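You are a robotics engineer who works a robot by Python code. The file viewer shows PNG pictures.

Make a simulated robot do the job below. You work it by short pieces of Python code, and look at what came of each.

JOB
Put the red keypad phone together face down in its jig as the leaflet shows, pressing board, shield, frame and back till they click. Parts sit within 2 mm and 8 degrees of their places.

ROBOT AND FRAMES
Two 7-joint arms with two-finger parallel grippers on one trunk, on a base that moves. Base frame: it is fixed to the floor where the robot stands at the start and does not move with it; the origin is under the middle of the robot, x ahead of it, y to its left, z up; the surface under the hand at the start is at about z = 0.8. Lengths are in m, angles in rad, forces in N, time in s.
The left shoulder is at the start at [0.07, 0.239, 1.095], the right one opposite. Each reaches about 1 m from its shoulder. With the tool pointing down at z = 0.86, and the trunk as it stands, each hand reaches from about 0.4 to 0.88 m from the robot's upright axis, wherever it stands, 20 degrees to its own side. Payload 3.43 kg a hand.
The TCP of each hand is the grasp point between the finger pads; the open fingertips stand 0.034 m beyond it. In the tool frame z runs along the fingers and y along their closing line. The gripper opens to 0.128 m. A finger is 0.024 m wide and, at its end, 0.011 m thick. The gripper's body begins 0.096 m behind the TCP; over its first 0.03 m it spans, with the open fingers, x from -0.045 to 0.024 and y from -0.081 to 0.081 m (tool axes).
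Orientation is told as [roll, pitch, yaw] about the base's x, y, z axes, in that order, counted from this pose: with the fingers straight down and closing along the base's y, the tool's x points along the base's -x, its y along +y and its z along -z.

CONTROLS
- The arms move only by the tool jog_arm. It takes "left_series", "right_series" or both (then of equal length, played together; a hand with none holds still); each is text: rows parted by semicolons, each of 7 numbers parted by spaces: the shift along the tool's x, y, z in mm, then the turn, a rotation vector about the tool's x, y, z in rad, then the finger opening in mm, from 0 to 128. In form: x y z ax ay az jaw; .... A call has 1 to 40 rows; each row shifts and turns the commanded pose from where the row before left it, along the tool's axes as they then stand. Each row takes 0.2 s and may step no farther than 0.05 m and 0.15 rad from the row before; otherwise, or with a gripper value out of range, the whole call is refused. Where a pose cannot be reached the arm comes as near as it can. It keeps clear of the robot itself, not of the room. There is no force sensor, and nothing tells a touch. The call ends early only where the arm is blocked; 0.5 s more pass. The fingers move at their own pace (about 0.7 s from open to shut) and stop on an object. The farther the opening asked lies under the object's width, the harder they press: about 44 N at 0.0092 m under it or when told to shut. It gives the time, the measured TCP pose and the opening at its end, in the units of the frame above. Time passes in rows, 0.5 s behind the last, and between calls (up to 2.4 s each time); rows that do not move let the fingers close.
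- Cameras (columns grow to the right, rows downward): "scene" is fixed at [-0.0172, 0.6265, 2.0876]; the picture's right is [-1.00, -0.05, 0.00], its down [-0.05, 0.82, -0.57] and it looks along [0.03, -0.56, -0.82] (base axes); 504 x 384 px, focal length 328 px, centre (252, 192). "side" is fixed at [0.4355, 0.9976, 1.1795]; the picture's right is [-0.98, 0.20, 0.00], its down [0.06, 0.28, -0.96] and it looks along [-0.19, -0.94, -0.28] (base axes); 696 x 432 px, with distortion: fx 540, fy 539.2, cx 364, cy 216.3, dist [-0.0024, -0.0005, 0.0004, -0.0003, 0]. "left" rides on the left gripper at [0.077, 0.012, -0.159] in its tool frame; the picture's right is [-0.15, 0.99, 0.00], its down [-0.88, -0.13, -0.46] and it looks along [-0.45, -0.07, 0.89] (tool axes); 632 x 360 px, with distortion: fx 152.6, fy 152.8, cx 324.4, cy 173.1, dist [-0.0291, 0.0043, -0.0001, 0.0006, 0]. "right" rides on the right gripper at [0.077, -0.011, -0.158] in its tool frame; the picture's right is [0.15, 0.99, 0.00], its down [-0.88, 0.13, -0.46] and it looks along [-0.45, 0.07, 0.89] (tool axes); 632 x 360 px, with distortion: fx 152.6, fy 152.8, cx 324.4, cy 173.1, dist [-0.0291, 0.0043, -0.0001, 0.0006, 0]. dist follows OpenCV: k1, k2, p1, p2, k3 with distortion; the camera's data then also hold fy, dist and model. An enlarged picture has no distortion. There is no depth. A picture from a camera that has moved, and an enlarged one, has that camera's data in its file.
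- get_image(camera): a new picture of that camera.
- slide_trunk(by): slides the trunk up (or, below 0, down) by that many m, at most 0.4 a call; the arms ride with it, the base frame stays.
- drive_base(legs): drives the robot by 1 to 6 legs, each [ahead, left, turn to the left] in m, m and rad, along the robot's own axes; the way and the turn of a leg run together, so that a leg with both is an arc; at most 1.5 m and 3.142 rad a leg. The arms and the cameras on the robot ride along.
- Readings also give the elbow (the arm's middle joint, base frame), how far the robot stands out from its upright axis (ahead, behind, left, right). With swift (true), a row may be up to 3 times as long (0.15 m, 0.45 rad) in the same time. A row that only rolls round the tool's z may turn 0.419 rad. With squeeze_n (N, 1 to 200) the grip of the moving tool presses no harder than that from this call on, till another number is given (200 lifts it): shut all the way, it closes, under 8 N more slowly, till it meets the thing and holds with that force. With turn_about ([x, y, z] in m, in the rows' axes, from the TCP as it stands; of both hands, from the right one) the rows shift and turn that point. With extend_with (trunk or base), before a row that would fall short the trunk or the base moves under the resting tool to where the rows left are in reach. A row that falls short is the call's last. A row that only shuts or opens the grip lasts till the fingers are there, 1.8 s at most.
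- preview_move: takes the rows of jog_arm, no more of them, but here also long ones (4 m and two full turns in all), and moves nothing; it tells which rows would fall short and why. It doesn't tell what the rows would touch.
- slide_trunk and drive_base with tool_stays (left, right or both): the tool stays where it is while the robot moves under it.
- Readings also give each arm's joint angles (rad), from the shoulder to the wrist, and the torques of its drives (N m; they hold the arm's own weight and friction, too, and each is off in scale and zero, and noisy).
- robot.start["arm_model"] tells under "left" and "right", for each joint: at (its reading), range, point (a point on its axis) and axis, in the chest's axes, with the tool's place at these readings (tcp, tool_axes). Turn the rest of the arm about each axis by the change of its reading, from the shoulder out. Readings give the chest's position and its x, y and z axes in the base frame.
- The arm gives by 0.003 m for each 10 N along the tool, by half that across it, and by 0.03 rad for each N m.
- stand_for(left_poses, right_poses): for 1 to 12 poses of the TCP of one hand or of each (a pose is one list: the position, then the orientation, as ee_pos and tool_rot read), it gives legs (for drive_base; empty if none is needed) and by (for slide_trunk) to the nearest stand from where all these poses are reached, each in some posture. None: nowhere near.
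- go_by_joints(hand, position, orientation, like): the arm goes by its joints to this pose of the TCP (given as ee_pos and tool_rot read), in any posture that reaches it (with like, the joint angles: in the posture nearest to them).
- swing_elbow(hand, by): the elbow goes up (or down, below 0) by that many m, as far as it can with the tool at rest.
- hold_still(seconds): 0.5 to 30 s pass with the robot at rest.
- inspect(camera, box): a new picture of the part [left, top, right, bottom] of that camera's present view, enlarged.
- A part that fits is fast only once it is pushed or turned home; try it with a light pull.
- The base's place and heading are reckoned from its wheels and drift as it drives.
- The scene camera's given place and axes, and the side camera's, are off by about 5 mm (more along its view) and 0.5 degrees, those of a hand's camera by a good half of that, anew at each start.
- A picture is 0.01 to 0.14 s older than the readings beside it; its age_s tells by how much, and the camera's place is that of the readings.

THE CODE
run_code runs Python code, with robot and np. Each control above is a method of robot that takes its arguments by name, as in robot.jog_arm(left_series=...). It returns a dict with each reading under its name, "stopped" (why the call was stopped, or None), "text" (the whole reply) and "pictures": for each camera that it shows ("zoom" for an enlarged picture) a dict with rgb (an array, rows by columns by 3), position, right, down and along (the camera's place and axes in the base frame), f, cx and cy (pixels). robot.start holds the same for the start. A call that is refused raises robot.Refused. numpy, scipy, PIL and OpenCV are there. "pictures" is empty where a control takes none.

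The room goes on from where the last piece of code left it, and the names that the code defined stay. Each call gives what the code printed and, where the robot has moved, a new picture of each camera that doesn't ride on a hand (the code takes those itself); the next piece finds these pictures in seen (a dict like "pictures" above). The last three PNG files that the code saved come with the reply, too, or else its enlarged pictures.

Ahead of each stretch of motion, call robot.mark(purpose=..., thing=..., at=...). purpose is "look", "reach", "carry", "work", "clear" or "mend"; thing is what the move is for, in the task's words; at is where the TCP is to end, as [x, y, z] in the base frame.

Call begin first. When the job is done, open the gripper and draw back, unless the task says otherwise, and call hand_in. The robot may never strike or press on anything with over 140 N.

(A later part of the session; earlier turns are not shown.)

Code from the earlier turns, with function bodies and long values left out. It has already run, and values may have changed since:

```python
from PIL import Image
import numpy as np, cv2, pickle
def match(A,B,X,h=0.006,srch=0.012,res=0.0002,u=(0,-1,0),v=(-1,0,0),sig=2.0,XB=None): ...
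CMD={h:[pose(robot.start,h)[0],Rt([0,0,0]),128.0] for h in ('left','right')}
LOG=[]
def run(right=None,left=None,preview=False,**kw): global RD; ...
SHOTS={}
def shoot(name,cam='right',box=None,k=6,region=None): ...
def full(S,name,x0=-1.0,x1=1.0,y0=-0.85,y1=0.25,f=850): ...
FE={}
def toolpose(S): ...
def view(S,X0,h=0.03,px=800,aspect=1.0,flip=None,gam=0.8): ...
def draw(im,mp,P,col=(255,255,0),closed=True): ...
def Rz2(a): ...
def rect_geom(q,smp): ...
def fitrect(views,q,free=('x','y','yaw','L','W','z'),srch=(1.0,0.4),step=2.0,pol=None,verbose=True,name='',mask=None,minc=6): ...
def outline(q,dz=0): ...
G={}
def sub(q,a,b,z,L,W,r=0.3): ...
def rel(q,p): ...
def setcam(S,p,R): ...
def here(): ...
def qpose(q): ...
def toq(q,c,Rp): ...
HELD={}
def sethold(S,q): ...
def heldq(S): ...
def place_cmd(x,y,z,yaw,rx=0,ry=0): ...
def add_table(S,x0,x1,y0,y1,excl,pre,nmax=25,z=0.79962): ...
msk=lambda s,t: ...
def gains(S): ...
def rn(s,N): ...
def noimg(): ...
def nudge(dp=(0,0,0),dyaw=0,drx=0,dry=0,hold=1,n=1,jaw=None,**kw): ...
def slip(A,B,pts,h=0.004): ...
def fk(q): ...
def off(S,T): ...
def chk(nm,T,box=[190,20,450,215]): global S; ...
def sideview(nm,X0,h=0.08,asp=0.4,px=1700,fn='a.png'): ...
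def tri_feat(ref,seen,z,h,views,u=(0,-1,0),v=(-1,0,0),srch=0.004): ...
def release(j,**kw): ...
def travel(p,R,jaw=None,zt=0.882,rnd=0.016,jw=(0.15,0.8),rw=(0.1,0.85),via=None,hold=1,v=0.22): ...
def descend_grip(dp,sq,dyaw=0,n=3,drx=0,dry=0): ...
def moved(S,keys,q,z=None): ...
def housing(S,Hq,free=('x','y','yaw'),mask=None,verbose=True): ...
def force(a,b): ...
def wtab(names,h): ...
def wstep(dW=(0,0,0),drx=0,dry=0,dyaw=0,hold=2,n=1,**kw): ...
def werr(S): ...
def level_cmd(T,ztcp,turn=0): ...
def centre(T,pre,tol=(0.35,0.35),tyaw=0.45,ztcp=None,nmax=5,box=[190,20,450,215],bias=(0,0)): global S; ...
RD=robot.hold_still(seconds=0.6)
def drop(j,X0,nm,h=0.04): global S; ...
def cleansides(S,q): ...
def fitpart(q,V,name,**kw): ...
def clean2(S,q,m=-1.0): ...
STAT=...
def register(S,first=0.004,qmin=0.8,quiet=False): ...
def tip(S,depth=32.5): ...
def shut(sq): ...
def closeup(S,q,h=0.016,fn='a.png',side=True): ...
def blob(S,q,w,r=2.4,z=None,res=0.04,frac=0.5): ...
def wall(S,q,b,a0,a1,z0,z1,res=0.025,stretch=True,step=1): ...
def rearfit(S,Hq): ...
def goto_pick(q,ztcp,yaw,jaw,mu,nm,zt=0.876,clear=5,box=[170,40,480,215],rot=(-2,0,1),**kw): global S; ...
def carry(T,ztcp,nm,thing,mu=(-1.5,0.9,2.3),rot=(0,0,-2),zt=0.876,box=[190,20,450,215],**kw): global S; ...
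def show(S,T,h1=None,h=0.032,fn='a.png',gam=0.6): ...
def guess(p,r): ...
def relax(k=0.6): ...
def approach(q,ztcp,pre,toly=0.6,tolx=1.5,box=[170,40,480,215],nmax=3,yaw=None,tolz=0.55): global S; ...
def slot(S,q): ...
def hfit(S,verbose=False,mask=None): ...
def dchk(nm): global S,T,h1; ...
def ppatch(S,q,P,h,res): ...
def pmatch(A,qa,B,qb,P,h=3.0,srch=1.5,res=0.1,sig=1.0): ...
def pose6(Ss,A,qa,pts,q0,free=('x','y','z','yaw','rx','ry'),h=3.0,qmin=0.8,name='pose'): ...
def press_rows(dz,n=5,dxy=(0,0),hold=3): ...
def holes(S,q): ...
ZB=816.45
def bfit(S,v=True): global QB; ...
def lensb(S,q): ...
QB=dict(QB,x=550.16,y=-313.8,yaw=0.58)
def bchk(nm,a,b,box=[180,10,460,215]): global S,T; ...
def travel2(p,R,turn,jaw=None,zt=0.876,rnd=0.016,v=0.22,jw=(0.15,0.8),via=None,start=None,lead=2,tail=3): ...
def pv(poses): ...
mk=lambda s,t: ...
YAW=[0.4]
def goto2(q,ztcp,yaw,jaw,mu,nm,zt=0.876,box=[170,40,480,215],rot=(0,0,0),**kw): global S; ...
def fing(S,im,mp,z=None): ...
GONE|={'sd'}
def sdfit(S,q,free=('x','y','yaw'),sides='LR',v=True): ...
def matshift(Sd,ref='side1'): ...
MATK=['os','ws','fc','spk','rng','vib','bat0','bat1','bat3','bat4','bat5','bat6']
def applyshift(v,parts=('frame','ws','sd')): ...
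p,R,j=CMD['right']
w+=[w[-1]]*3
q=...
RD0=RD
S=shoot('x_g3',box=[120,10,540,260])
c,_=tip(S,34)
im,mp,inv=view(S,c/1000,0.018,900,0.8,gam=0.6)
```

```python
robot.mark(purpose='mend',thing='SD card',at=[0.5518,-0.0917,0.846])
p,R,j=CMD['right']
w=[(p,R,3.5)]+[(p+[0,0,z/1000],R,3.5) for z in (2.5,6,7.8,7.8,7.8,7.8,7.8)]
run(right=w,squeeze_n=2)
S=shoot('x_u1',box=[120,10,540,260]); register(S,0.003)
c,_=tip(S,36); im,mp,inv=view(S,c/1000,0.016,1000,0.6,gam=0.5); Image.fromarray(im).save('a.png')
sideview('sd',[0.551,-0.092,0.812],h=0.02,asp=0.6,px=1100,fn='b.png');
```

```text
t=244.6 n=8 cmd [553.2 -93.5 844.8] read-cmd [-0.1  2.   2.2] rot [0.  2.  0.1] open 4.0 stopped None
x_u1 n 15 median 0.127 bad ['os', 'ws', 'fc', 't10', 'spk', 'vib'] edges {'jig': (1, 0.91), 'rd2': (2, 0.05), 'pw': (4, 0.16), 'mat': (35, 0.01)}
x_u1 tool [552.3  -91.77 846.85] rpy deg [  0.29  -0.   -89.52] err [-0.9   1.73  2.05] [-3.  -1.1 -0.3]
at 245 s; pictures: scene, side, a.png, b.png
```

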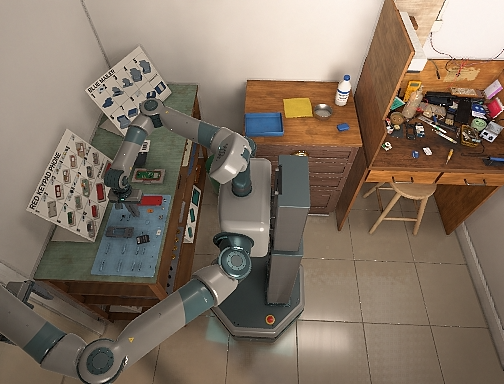

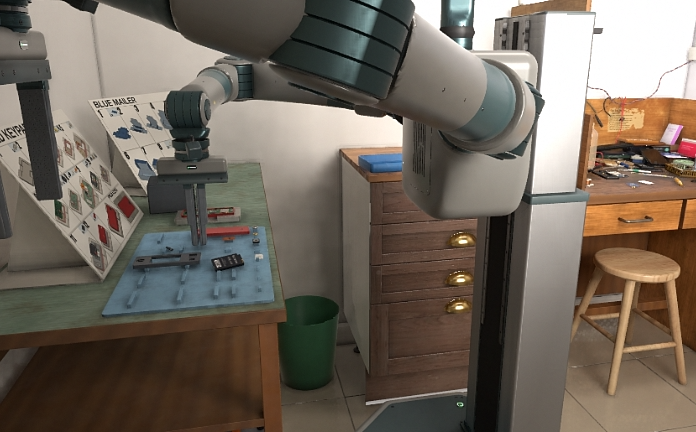

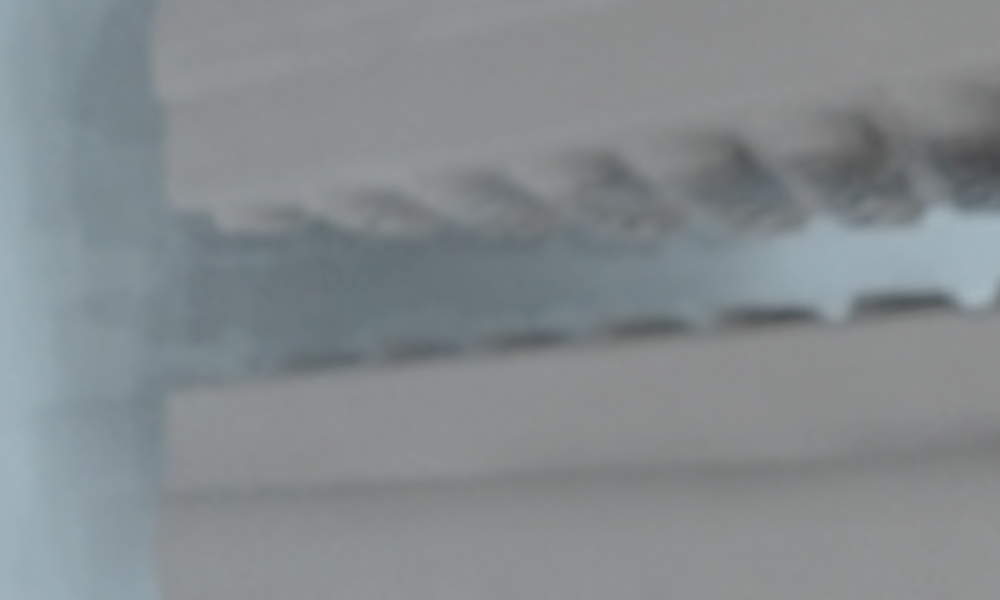

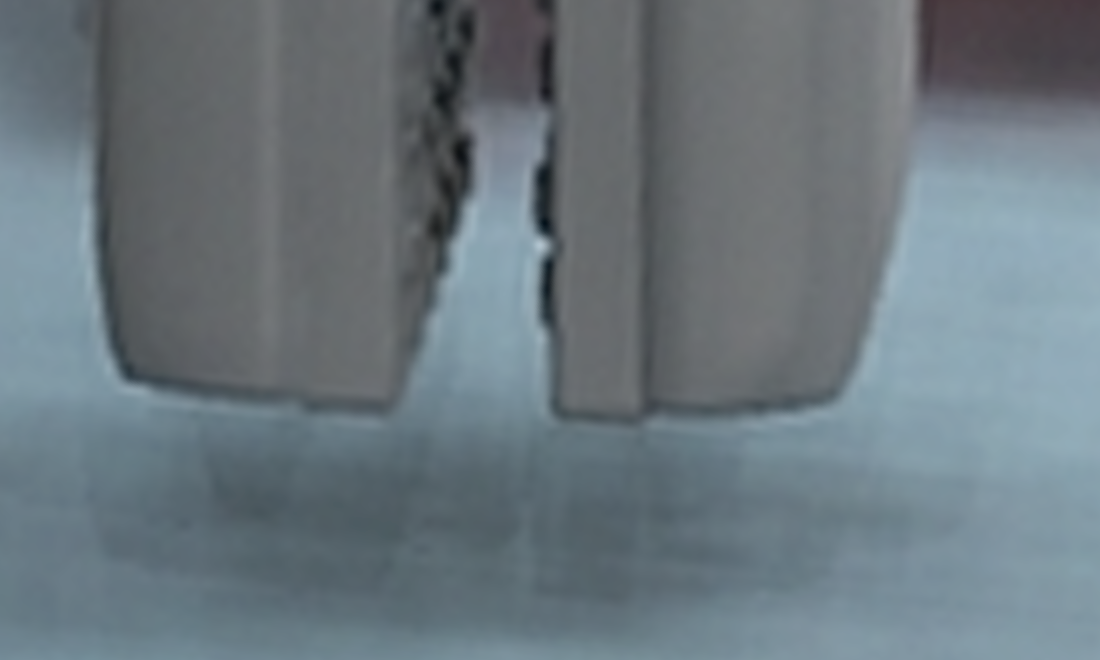

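```python
full(S,'a.png',f=800)
sideview('sd',[0.60,-0.085,0.810],h=0.06,asp=0.4,px=1500,fn='b.png');
```

```text
at 245 s; pictures: a.png, b.png
```

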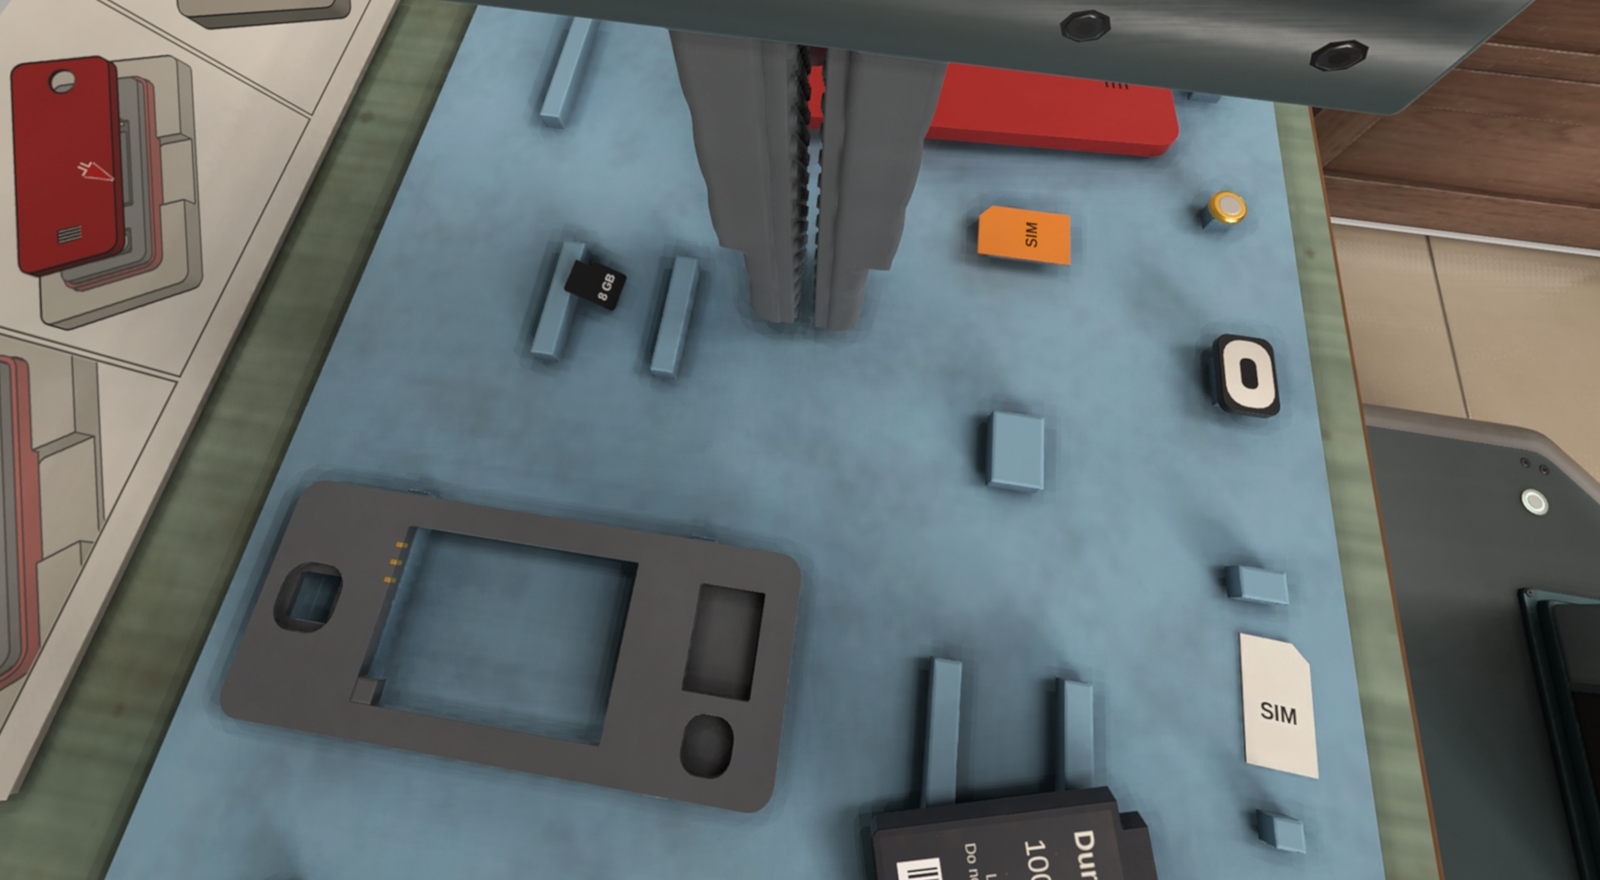

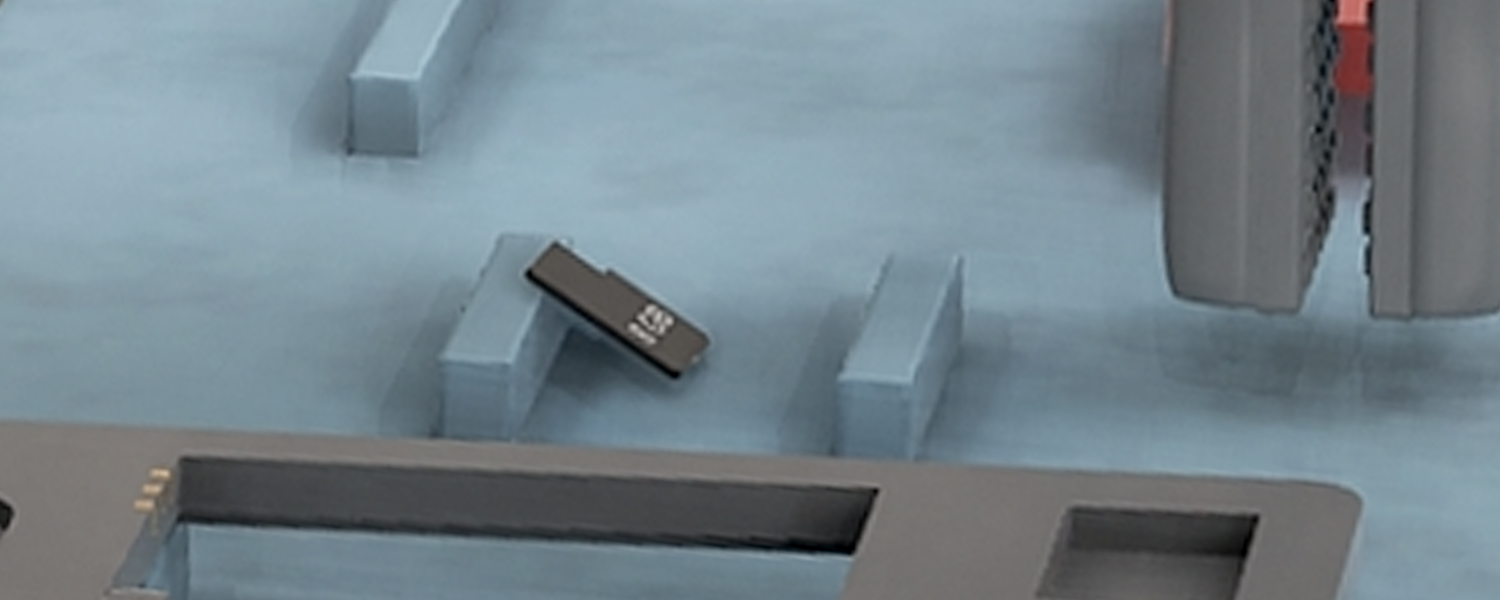

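```python
q=dict(x=497,y=-115,yaw=0.5,L=25,W=15,r=0.4,z=812.2)
mk=lambda s,t: abs(t)<(3.5 if s in 'FB' else 8.5)
V=['v1','v2','d_hov','s_hov']
q=fitrect([(v,cleansides(SHOTS[v],q)) for v in V],q,name='os',step=0.8,srch=(1.2,0.35),mask=mk,pol=(-1,0,1)); G['os0']=dict(q)
q=dict(q,x=q['x']-1.73,y=q['y']+0.47,yaw=q['yaw']+0.06); G['os']=q
robot.mark(purpose='reach',thing='orange SIM',at=[q['x']/1000,q['y']/1000,0.8442])
goto2(q,849.5,q['yaw'],22,(-0.6,1.3,1.7),'o_hov',zt=0.864,rnd=0.008,rot=(-1,1,0),box=[150,10,490,215])
q=fitrect([(S,'FLR')],q,free=('x','y','yaw'),name='os',step=0.8,srch=(1.2,0.35),mask=mk,pol=(-1,0,1)); print(tip(S)); G['os']=q
closeup(S,q,h=0.025)
im,mp,inv=view(S,[0.61,-0.08,0.808],0.03,900,0.7,gam=0.7); Image.fromarray(im).save('b.png')
```

```text
os x=497.95 y=-115.54 yaw=0.49 L=25.08 W=15.03 r=0.40 z=812.20  | v1 F10:+0.02 L22:+0.03 | v2 F10:-0.03 B10:+0.00 R22:-0.01 | d_hov F10:+0.01 L22:-0.01 | s_hov F10:+0.00 R22:+0.01
t=249.0 n=21 cmd [ 496.82 -116.37  847.8 ] read-cmd [-1.02  2.67  3.  ] rot [ 1.  -1.   0.5] open 21.0 stopped None
o_hov n 23 median 0.130 bad ['os', 'ws', 't3', 'spk', 'rng', 'vib'] edges {'jig': (8, 0.02), 'rh1': (2, 0.2), 'mat': (26, 0.06), 'pw': (6, 0.16), 'rk1': (11, 0.05), 'rk2': (13, 0.09)}
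o_hov tool [ 496.13 -114.81  850.41] rpy deg [ 0.21 -0.04  0.62] err [-0.7   1.56  2.61] [2.7 0.3 1.3]
os x=496.18 y=-115.60 yaw=0.55 L=25.08 W=15.03 r=0.40 z=812.20  | o_hov F10:+0.00 L22:-0.01 R22:-0.00
(array([ 496.1489, -114.6894,  817.9097]), np.float64(850.4095146335947))
at 249 s; pictures: scene, side, a.png, b.png
```

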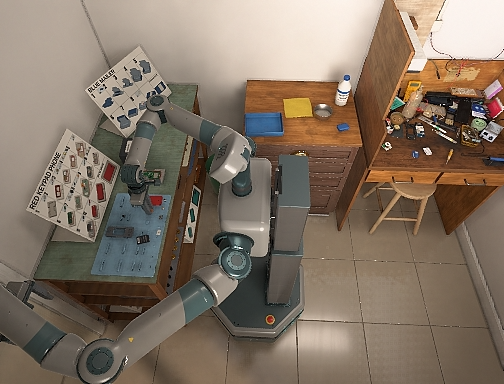

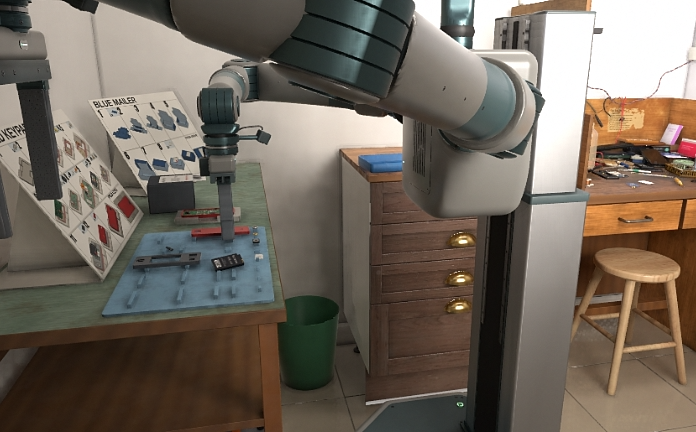

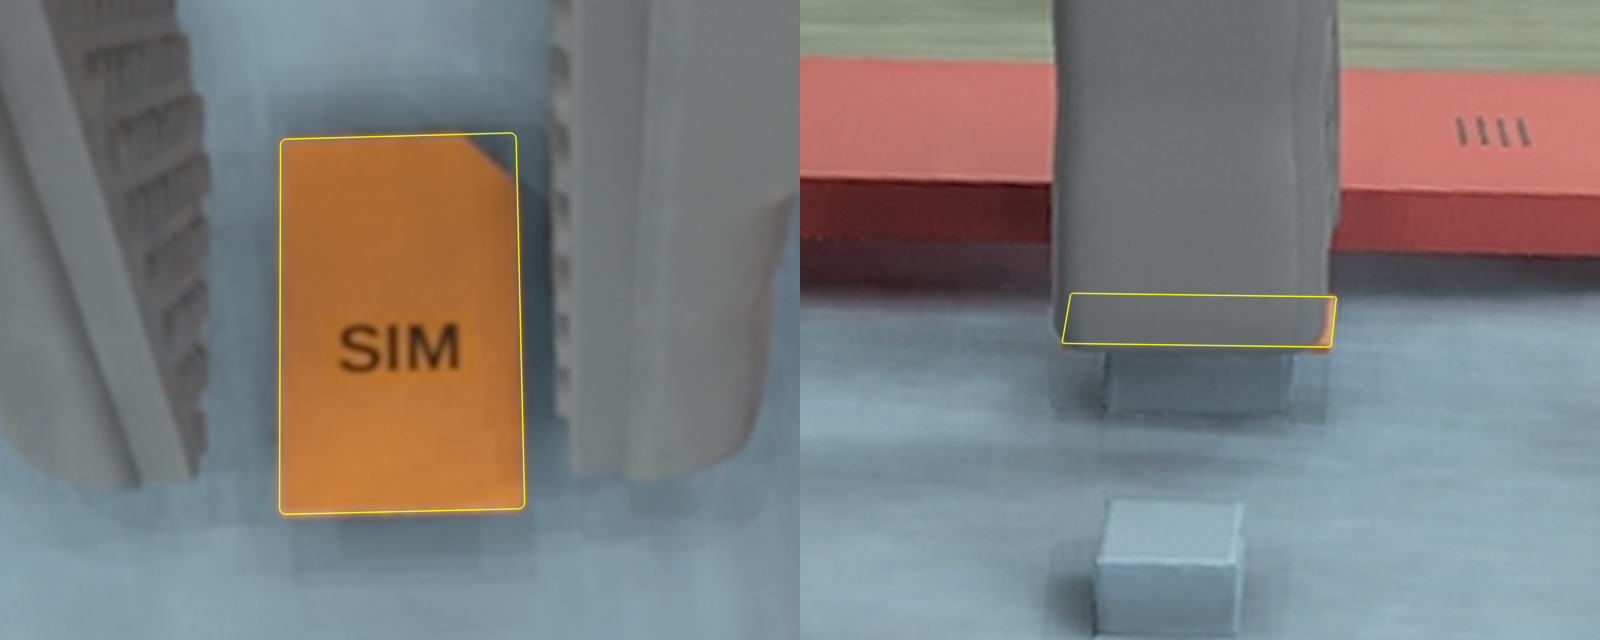

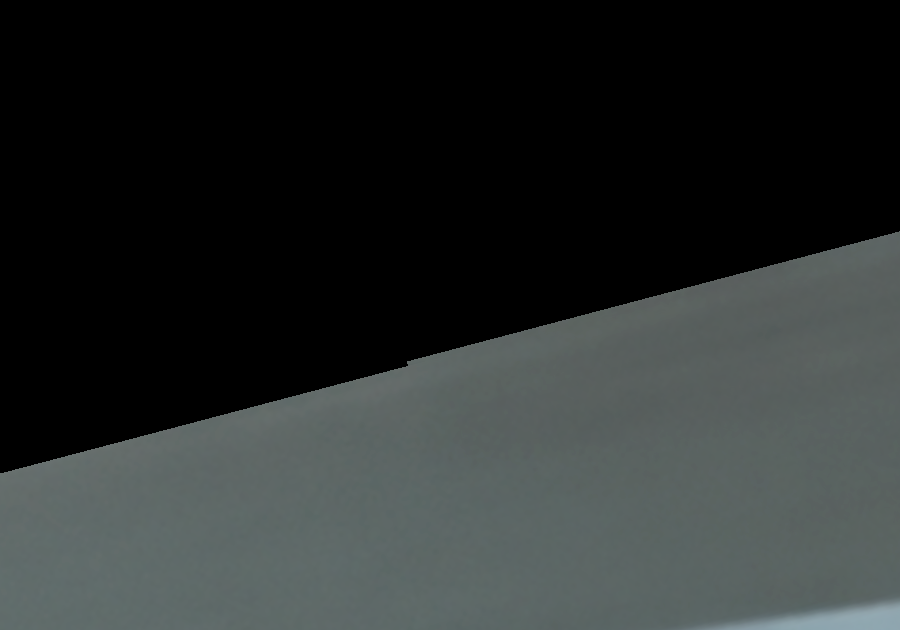

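```python
def matres(S):
    out=[]
    for k in MATK:
        if k in GONE: continue
        e=FE[k]
        if (e['X']-S.t)@S.R[2]<0.05 or S.render(e['X'][None,None]).sum()==0: continue
        Y,qq=match(SHOTS[e['ref']],S,e['X0'],e['h'],0.0015,0.000125,e['u'],e['v'],XB=e['X'])
        if Y is not None and qq>0.8: out.append((k,np.round((Y-e['X'])[:2]*1000,2)))
    for k,st in STAT.items():
        if k in('jig',): continue
        sd=clean2(S,st['q'],0 if k=='mat' else -1)
        try:
            P=rect_geom(st['q'],[('F',0)])[0]
            if k!='mat' and (S.render(P[None]).sum()==0): continue
            f=fitrect([(S,sd)],st['q'],free=('x','y'),pol=st['pol'],srch=(0.9,0.4),step=st['step']/2,verbose=False,minc=10); out.append((k+sd,np.round([f['x']-st['q']['x'],f['y']-st['q']['y']],2)))
        except Exception as ex: pass
    print(out)
keep=dict(STAT); g0=set(GONE); GONE|=set(MATK); STAT={'jig':keep['jig']}
register(S,0.002); GONE=g0; STAT=keep; matres(S)
noimg()
```

```text
o_hov n 12 median 0.046 bad [] edges {'jig': (8, 0.02)}
o_hov tool [ 496.12 -115.03  850.39] rpy deg [ 0.28 -0.13  0.6 ] err [-0.71  1.34  2.59] [ 3.8 -1.2  1. ]
[('os', array([ 0.01, -0.78])), ('ws', array([ 0.07, -0.65])), ('spk', array([ 0.08, -0.74])), ('rng', array([-0.1, -0.8])), ('vib', array([-0.05, -0.76])), ('bat0', array([ 0.2 , -0.12])), ('bat1', array([ 0.18, -0.19])), ('bat3', array([0.28, 0.03])), ('bat4', array([0.23, 0.  ])), ('bat5', array([ 0.18, -0.07])), ('bat6', array([ 0.12, -0.19])), ('matFBLR', array([ 0.03, -0.52])), ('rk1FL', array([0.21, 0.24])), ('rk2FL', array([0.23, 0.3 ])), ('rh1FL', array([0.12, 0.09])), ('pwFL', array([ 0.19, -0.37]))]
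at 249 s; pictures: _.png
```

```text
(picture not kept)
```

```python
applyshift(np.array([0.1,-0.58,np.radians(-0.03)]))
register(S,0.002)
q=fitrect([(S,'FLR')],q,free=('x','y','yaw'),name='os',step=0.8,srch=(1.2,0.35),mask=mk,pol=(-1,0,1))
ok=approach(q,844.0,'o_a',toly=0.6,tolx=1.5,tolz=0.6,nmax=2,box=[150,10,490,215]); print(ok)
qa=fitrect([(S,'FLR')],q,free=('x','y','yaw'),name='os',step=0.8,srch=(1.2,0.35),mask=mk,pol=(-1,0,1)); OREF=(S,dict(qa))
if ok:
    GONE|={'os'}
    release(14.0,squeeze_n=1)
    S=shoot('o_grip',box=[150,10,490,215]); register(S,0.003)
closeup(S,qa,h=0.025)
```

```text
o_hov n 23 median 0.094 bad ['ws'] edges {'jig': (8, 0.02), 'mat': (40, 0.07), 'pw': (6, 0.05), 'rk1': (10, 0.09), 'rk2': (12, 0.05)}
o_hov tool [ 496.25 -114.96  850.05] rpy deg [ 0.17 -0.05  0.59] err [-0.57  1.41  2.25] [2.  0.2 0.7]
os x=496.15 y=-115.80 yaw=0.52 L=25.08 W=15.03 r=0.40 z=812.20  | o_hov F10:+0.00 L22:-0.02 R22:-0.02
   to go (tool x,y) [ 0.14 -0.93] z -6.05 yaw 0.00
t=250.2 n=6 cmd [ 496.71 -117.24  841.98] read-cmd [-2.21  2.74  1.52] rot [ 1.  -1.   0.5] open 21.0 stopped None
o_a0 n 23 median 0.082 bad ['ws'] edges {'jig': (9, 0.04), 'mat': (13, 0.07), 'pw': (6, 0.05), 'rk1': (10, 0.07), 'rk2': (12, 0.04)}
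o_a0 tool [ 495.27 -115.54  844.43] rpy deg [ 0.18 -0.07  0.59] err [-1.44  1.7   2.45] [ 2.1 -0.2  0.7]
   to go (tool x,y) [-0.83 -0.37] z -0.43 yaw 0.00
True
os x=496.16 y=-115.81 yaw=0.58 L=25.08 W=15.03 r=0.40 z=812.20  | o_a0 F10:+0.00 L22:-0.03 R22:-0.03
t=250.8 n=1 cmd [ 496.71 -117.24  841.98] read-cmd [-1.91  1.34  2.02] rot [-1.  -1.   0.4] open 14.3 stopped None
o_grip n 22 median 0.087 bad ['ws', 'spk'] edges {'jig': (9, 0.04), 'mat': (13, 0.05), 'pw': (6, 0.04), 'rk1': (10, 0.08), 'rk2': (12, 0.05)}
o_grip tool [ 495.18 -115.44  844.7 ] rpy deg [0.11 0.03 0.6 ] err [-1.53  1.8   2.72] [0.9 1.5 0.9]
at 251 s; pictures: scene, side, a.png
```

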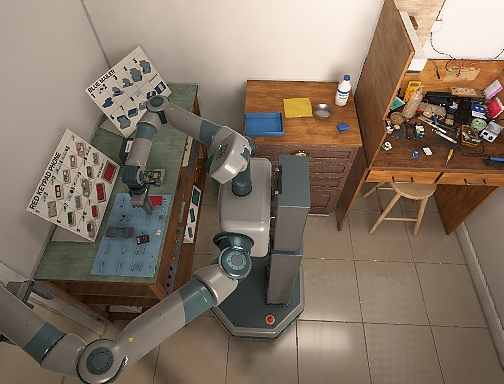

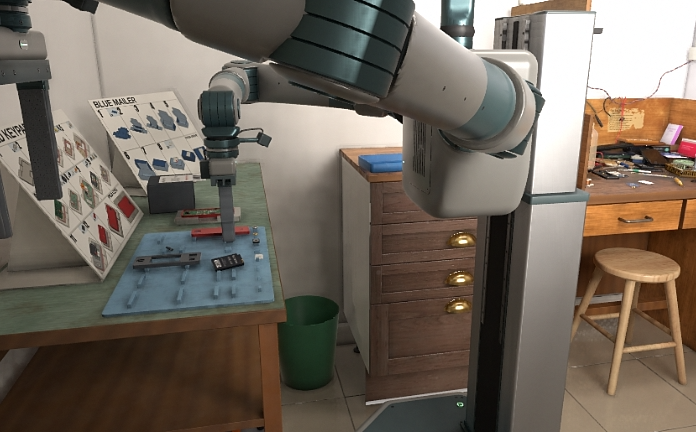

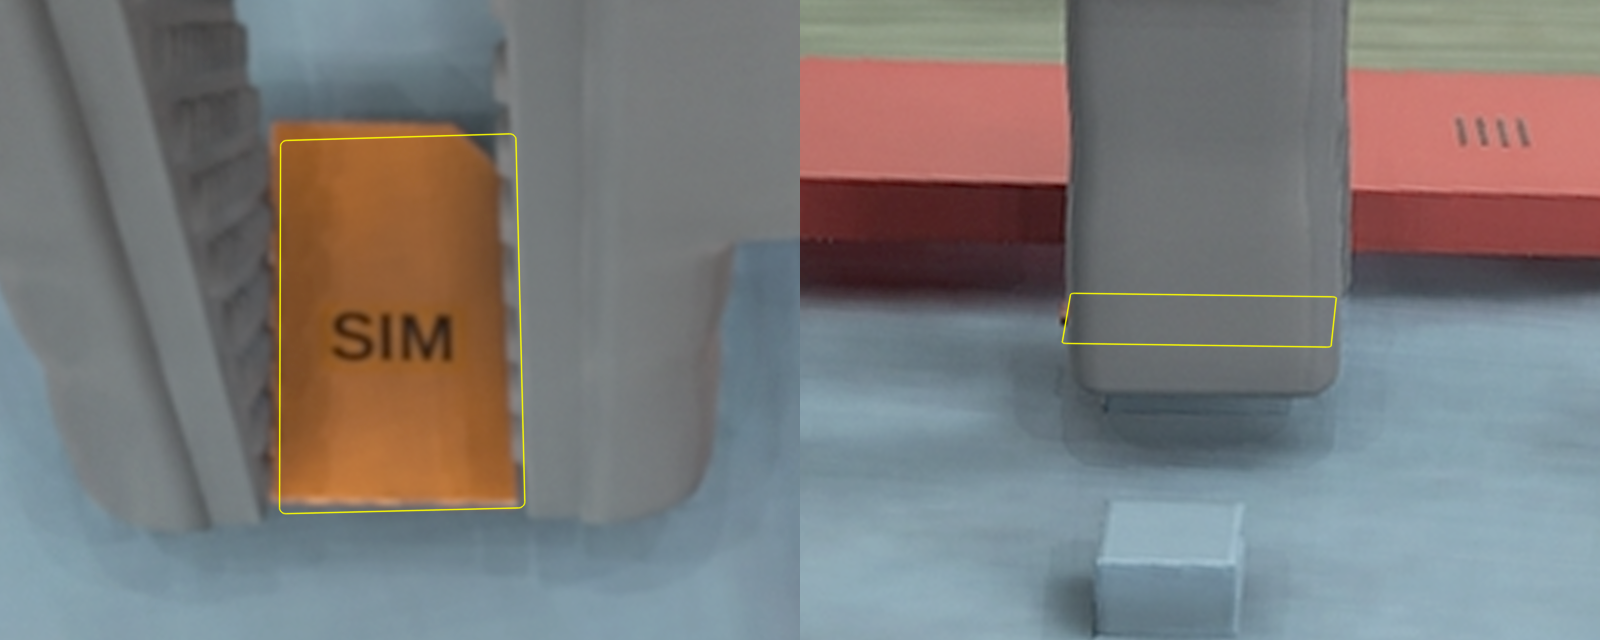

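```python
mk2=lambda s,t: (abs(t)<6.5 if s=='B' else (t>-3 and t<6.5) if s=='F' else (t<-9 if s=='L' else t<-10))
def cardfit(S,q,free,pol=(-1,0,1),name='card',v=True):
    return fitrect([(S,'FBLR')],q,free=free,name=name,step=0.7,srch=(0.6,0.3),mask=mk2,pol=pol,verbose=v)
q0=dict(qa,y=-115.45,z=814.1,rx=5.7,ry=0.0,yaw=0.6)
qg=cardfit(S,q0,('y','z','rx'))
qq=cardfit(S,qg,('x','y','z','rx')); qq=cardfit(S,qg,('y','z','rx','ry'))
qp=pose6(S,*OREF,[(-2,-2,0),(-2,2,0),(-2,0,0)],qg,free=('y','z'),h=2.5)
print(tip(S,30.6))
im,mp,inv=view(S,[q0['x']/1000,q0['y']/1000,0.814],0.018,900,1.0); draw(im,mp,outline(qg)); Image.fromarray(im).save('a.png')
```

```text
card x=496.16 y=-115.42 yaw=0.60 L=25.08 W=15.03 r=0.40 z=813.88 rx=9.44 ry=0.00  | o_grip F14:+0.13 B20:+0.09 L4:+0.00 R3:+0.01
card x=495.41 y=-115.59 yaw=0.60 L=25.08 W=15.03 r=0.40 z=815.86 rx=6.73 ry=0.00  | o_grip F14:+0.01 B20:+0.01 L4:-0.02 R3:-0.18
card x=496.16 y=-115.44 yaw=0.60 L=25.08 W=15.03 r=0.40 z=813.91 rx=7.25 ry=-1.54  | o_grip F14:+0.00 B20:+0.00 L4:-0.03 R3:-0.05
pose 3 rms 0.018 x=496.16 y=-115.48 z=813.95 yaw=0.60 rx=9.44 ry=0.00
(array([ 495.1676, -115.3865,  814.1015]), np.float64(844.7014894591467))
at 251 s; pictures: a.png
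```

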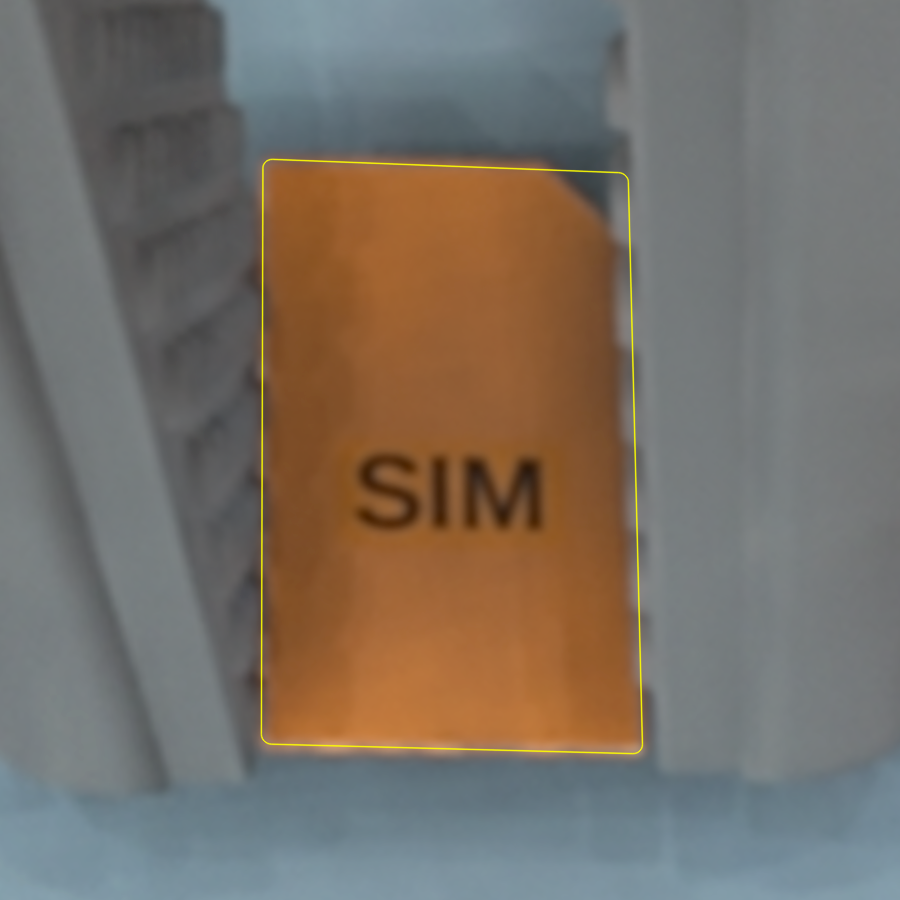

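```python
qg=dict(qa,y=-115.44,z=814.05,rx=7.0,ry=0.0,yaw=0.6); sethold(S,qg); Sg=S
T=sub(QB,13.05,8.63,ZB+0.9,25.6,15.6)
carry(T,854.9,'o_h1','orange SIM',mu=(-1.0,1.2,2.1),box=[180,10,460,215]); YAW[0]=0.5
bfit(S); T=sub(QB,13.05,8.63,ZB+0.9,25.6,15.6)
off(S,T); print(slip(Sg,S,[(-2,2,0),(-2,-2,0)],h=0.003)); show(S,T,None,h=0.03)
```

```text
in hand [-0.99 -0.06 30.65] [ 6.89 -0.03  0.  ]
t=254.3 n=13 cmd [ 562.66 -305.82  852.8 ] read-cmd [-1.96  1.72  1.1 ] rot [ 2.  -1.  -1.5] open 14.5 stopped None
o_h1 n 23 median 0.063 bad ['rng'] edges {'jig': (39, 0.05), 'mat': (4, 0.07), 'rd1': (9, 0.09), 'rd2': (10, 0.05), 'rb': (20, 0.03)}
o_h1 tool [ 560.4 -304.3  853.8] rpy deg [ 0.26 -0.07  0.63] err [-2.26  1.52  1.  ] [ 4.5 -1.2 -0.5]
   board 11 rms 0.040 x=549.84 y=-313.41 z=816.45 yaw=0.56 rx=0.00 ry=0.00
   offset a -1.37 b 0.46 z 823.15 yaw 0.07 tilt 7.15 -0.10
[[-0.01, -0.05, 0.98], [-0.01, -0.06, 0.99]]
at 254 s; pictures: scene, side, a.png
```

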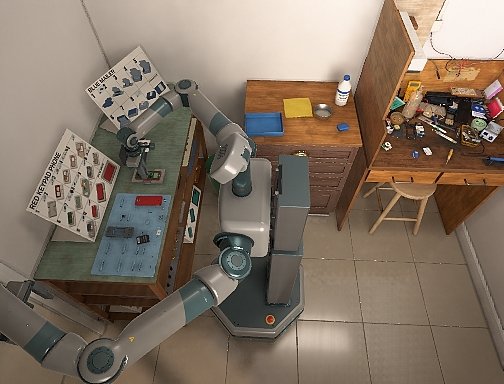

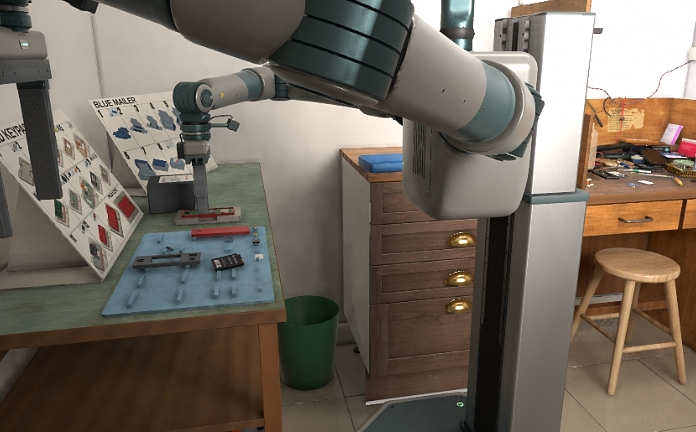

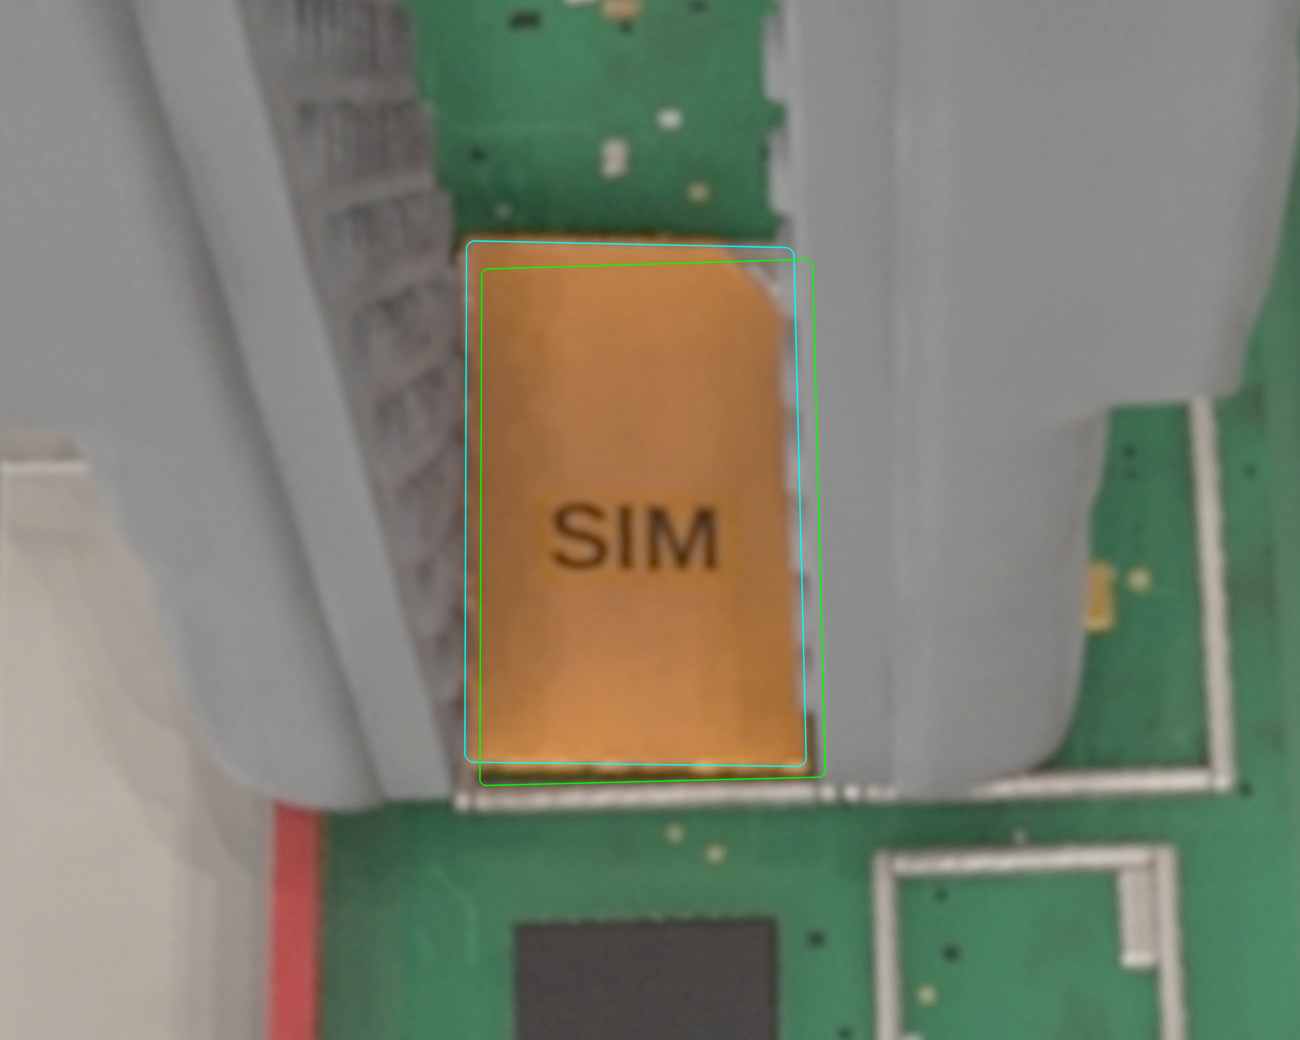

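```python
HELD['c'][1]-=0.00005
nudge((0.9,-0.2,0.3),hold=4); bchk('o_h2',13.05,8.63); noimg()
```

```text
t=255.4 n=5 cmd [ 563.56 -306.02  853.1 ] read-cmd [-2.56  2.62  0.3 ] rot [ 2.  -1.  -1.5] open 14.5 stopped None
o_h2 n 23 median 0.065 bad ['rng'] edges {'jig': (39, 0.04), 'mat': (4, 0.06), 'rd1': (10, 0.09), 'rd2': (10, 0.05), 'rb': (20, 0.01)}
o_h2 tool [ 561.   -303.94  854.15] rpy deg [ 0.26 -0.07  0.61] err [-2.56  2.08  1.05] [ 4.6 -1.2 -0.7]
   board 11 rms 0.043 x=549.84 y=-313.42 z=816.45 yaw=0.56 rx=0.00 ry=0.00
   offset a -0.77 b 0.77 z 823.50 yaw 0.05 tilt 7.15 -0.10
at 255 s; pictures: scene, side, _.png
```

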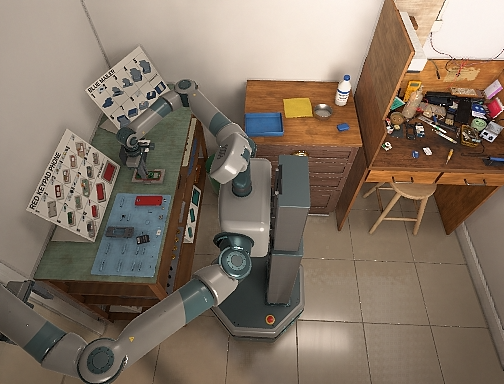

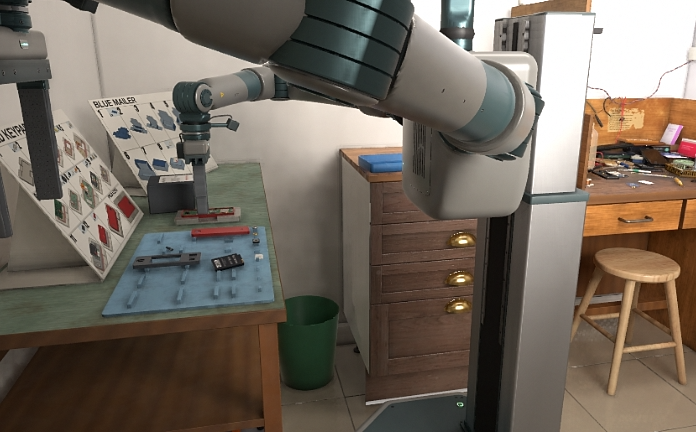

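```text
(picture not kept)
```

```python
nudge((0.55,-0.6,0),hold=4); bchk('o_h3',13.05,8.63); noimg()
```

```text
t=256.5 n=5 cmd [ 564.11 -306.62  853.1 ] read-cmd [-2.71  2.22  0.2 ] rot [ 2.  -1.  -1.5] open 14.5 stopped None
o_h3 n 23 median 0.045 bad ['rng'] edges {'jig': (39, 0.05), 'mat': (4, 0.06), 'rd1': (9, 0.08), 'rd2': (10, 0.04), 'rb': (20, 0.03)}
o_h3 tool [ 561.67 -304.49  854.4 ] rpy deg [ 0.27 -0.08  0.62] err [-2.44  2.13  1.3 ] [ 4.6 -1.3 -0.7]
   board 11 rms 0.043 x=549.83 y=-313.42 z=816.45 yaw=0.57 rx=0.00 ry=0.00
   offset a -0.08 b 0.20 z 823.75 yaw 0.05 tilt 7.16 -0.10
at 257 s; pictures: scene, side, _.png
```

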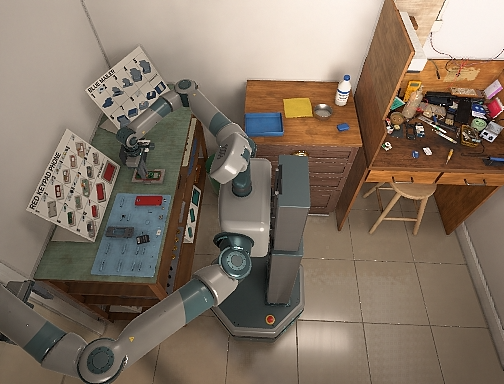

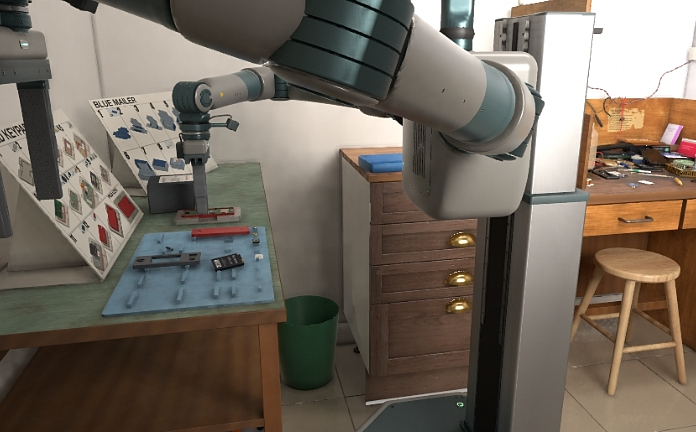

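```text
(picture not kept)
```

```python
robot.mark(purpose='clear',thing='orange SIM',at=[0.5617,-0.3045,0.8544])
drop(21,[T['x']/1000,T['y']/1000,0.817],'o_rel',h=0.022)
bfit(S); Tq=sub(QB,13.05,8.75,ZB+0.85,25.08,15.03,0.4)
f=fitrect([(S,'FLR')],Tq,free=('x','y','yaw'),name='os',step=0.8,srch=(1.2,0.35),mask=mk,pol=(-1,0,1)); print(rel(Tq,f))
```

```text
t=257.1 n=1 cmd [ 564.11 -306.62  853.1 ] read-cmd [-2.71  2.32  0.3 ] rot [ 2.  -1.  -1.5] open 20.6 stopped None
o_rel n 21 median 0.063 bad ['rng', 'u21'] edges {'jig': (39, 0.06), 'mat': (3, 0.05), 'rd1': (3, 0.07), 'rd2': (9, 0.03), 'rb': (20, 0.03)}
o_rel tool [ 561.58 -304.46  854.56] rpy deg [ 0.28 -0.05  0.62] err [-2.53  2.16  1.46] [ 4.8 -0.9 -0.5]
   board 11 rms 0.055 x=549.80 y=-313.42 z=816.45 yaw=0.54 rx=0.00 ry=0.00
os x=563.88 y=-304.74 yaw=1.69 z=817.30 L=25.08 W=15.03 r=0.40  | o_rel F2:+0.07 L11:-0.01 R3:-0.03
[ 1.11 -0.21  0.    1.15 25.08 15.03]
at 257 s; pictures: scene, side, a.png, b.png
```

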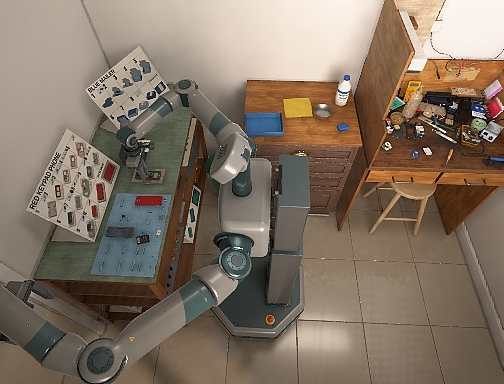

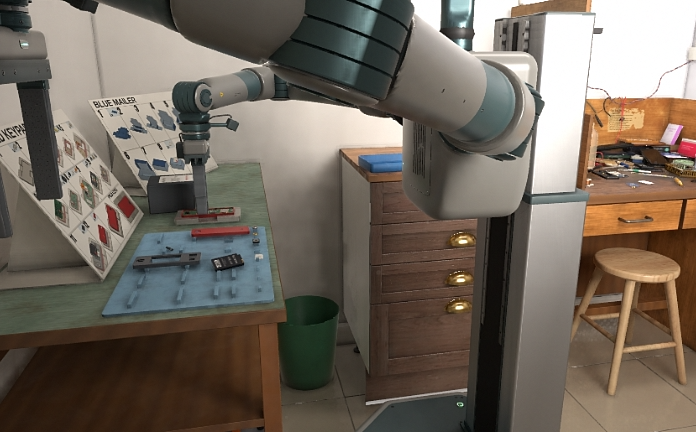

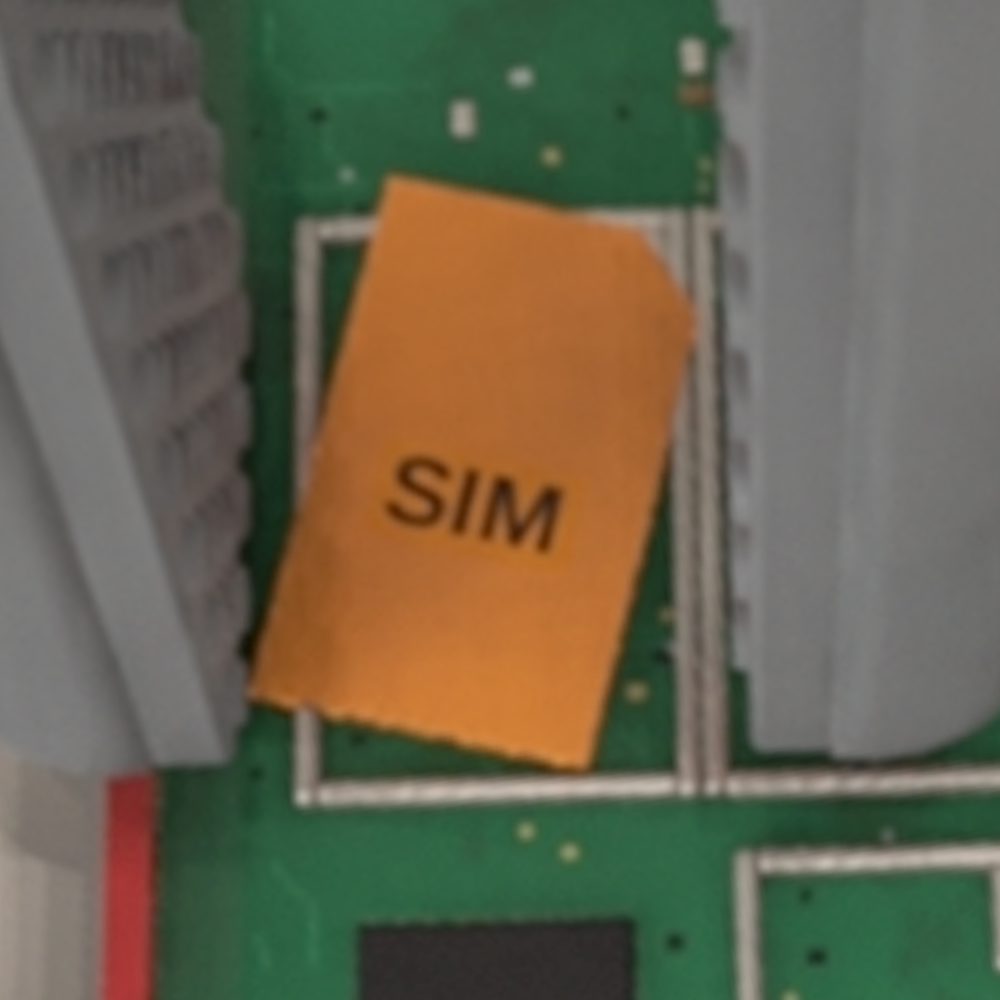

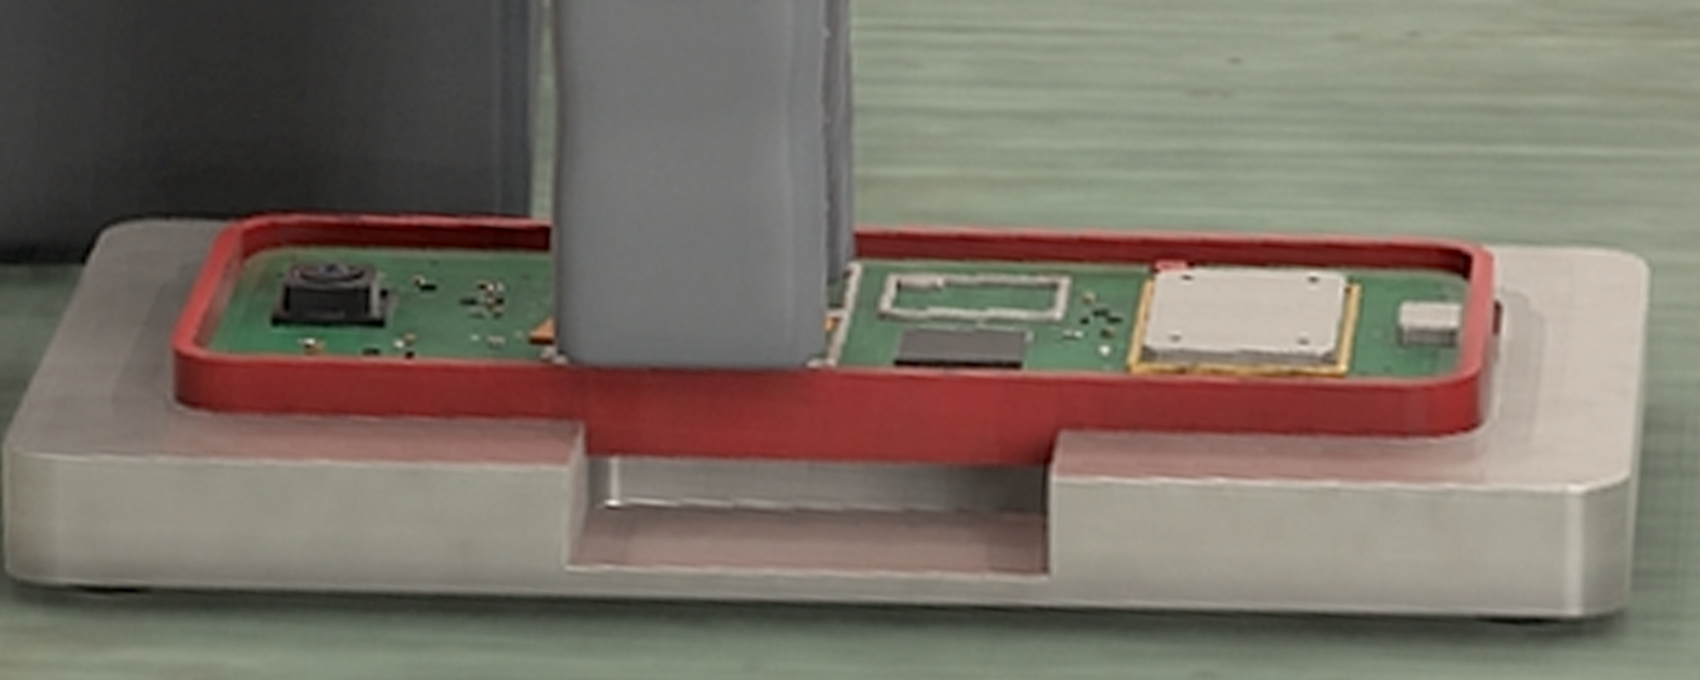

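```python
mk3=lambda s,t: abs(t)<(3.2 if s in 'FB' else 8.5)
f=fitrect([(S,'FBLR')],dict(sub(Tq,0.9,1.0,ZB+1.75,25.08,15.03,0.4),yaw=Tq['yaw']-14.5),free=('x','y','yaw'),name='os',step=0.8,srch=(1.2,0.35),mask=mk3,pol=(-1,0.6,0.6)); print(rel(Tq,f))
im,mp,inv=view(S,[f['x']/1000,f['y']/1000,0.818],0.022,800,1.0); draw(im,mp,outline(f)); draw(im,mp,outline(Tq),(0,255,0)); Image.fromarray(im).save('a.png')
OS1=dict(f)
```

```text
os x=563.76 y=-304.06 yaw=-12.78 z=818.20 L=25.08 W=15.03 r=0.40  | o_rel F3:+0.20 B8:+0.01 L22:+0.07 R22:+0.10
[  0.99   0.47   0.9  -13.33  25.08  15.03]
at 257 s; pictures: a.png
```

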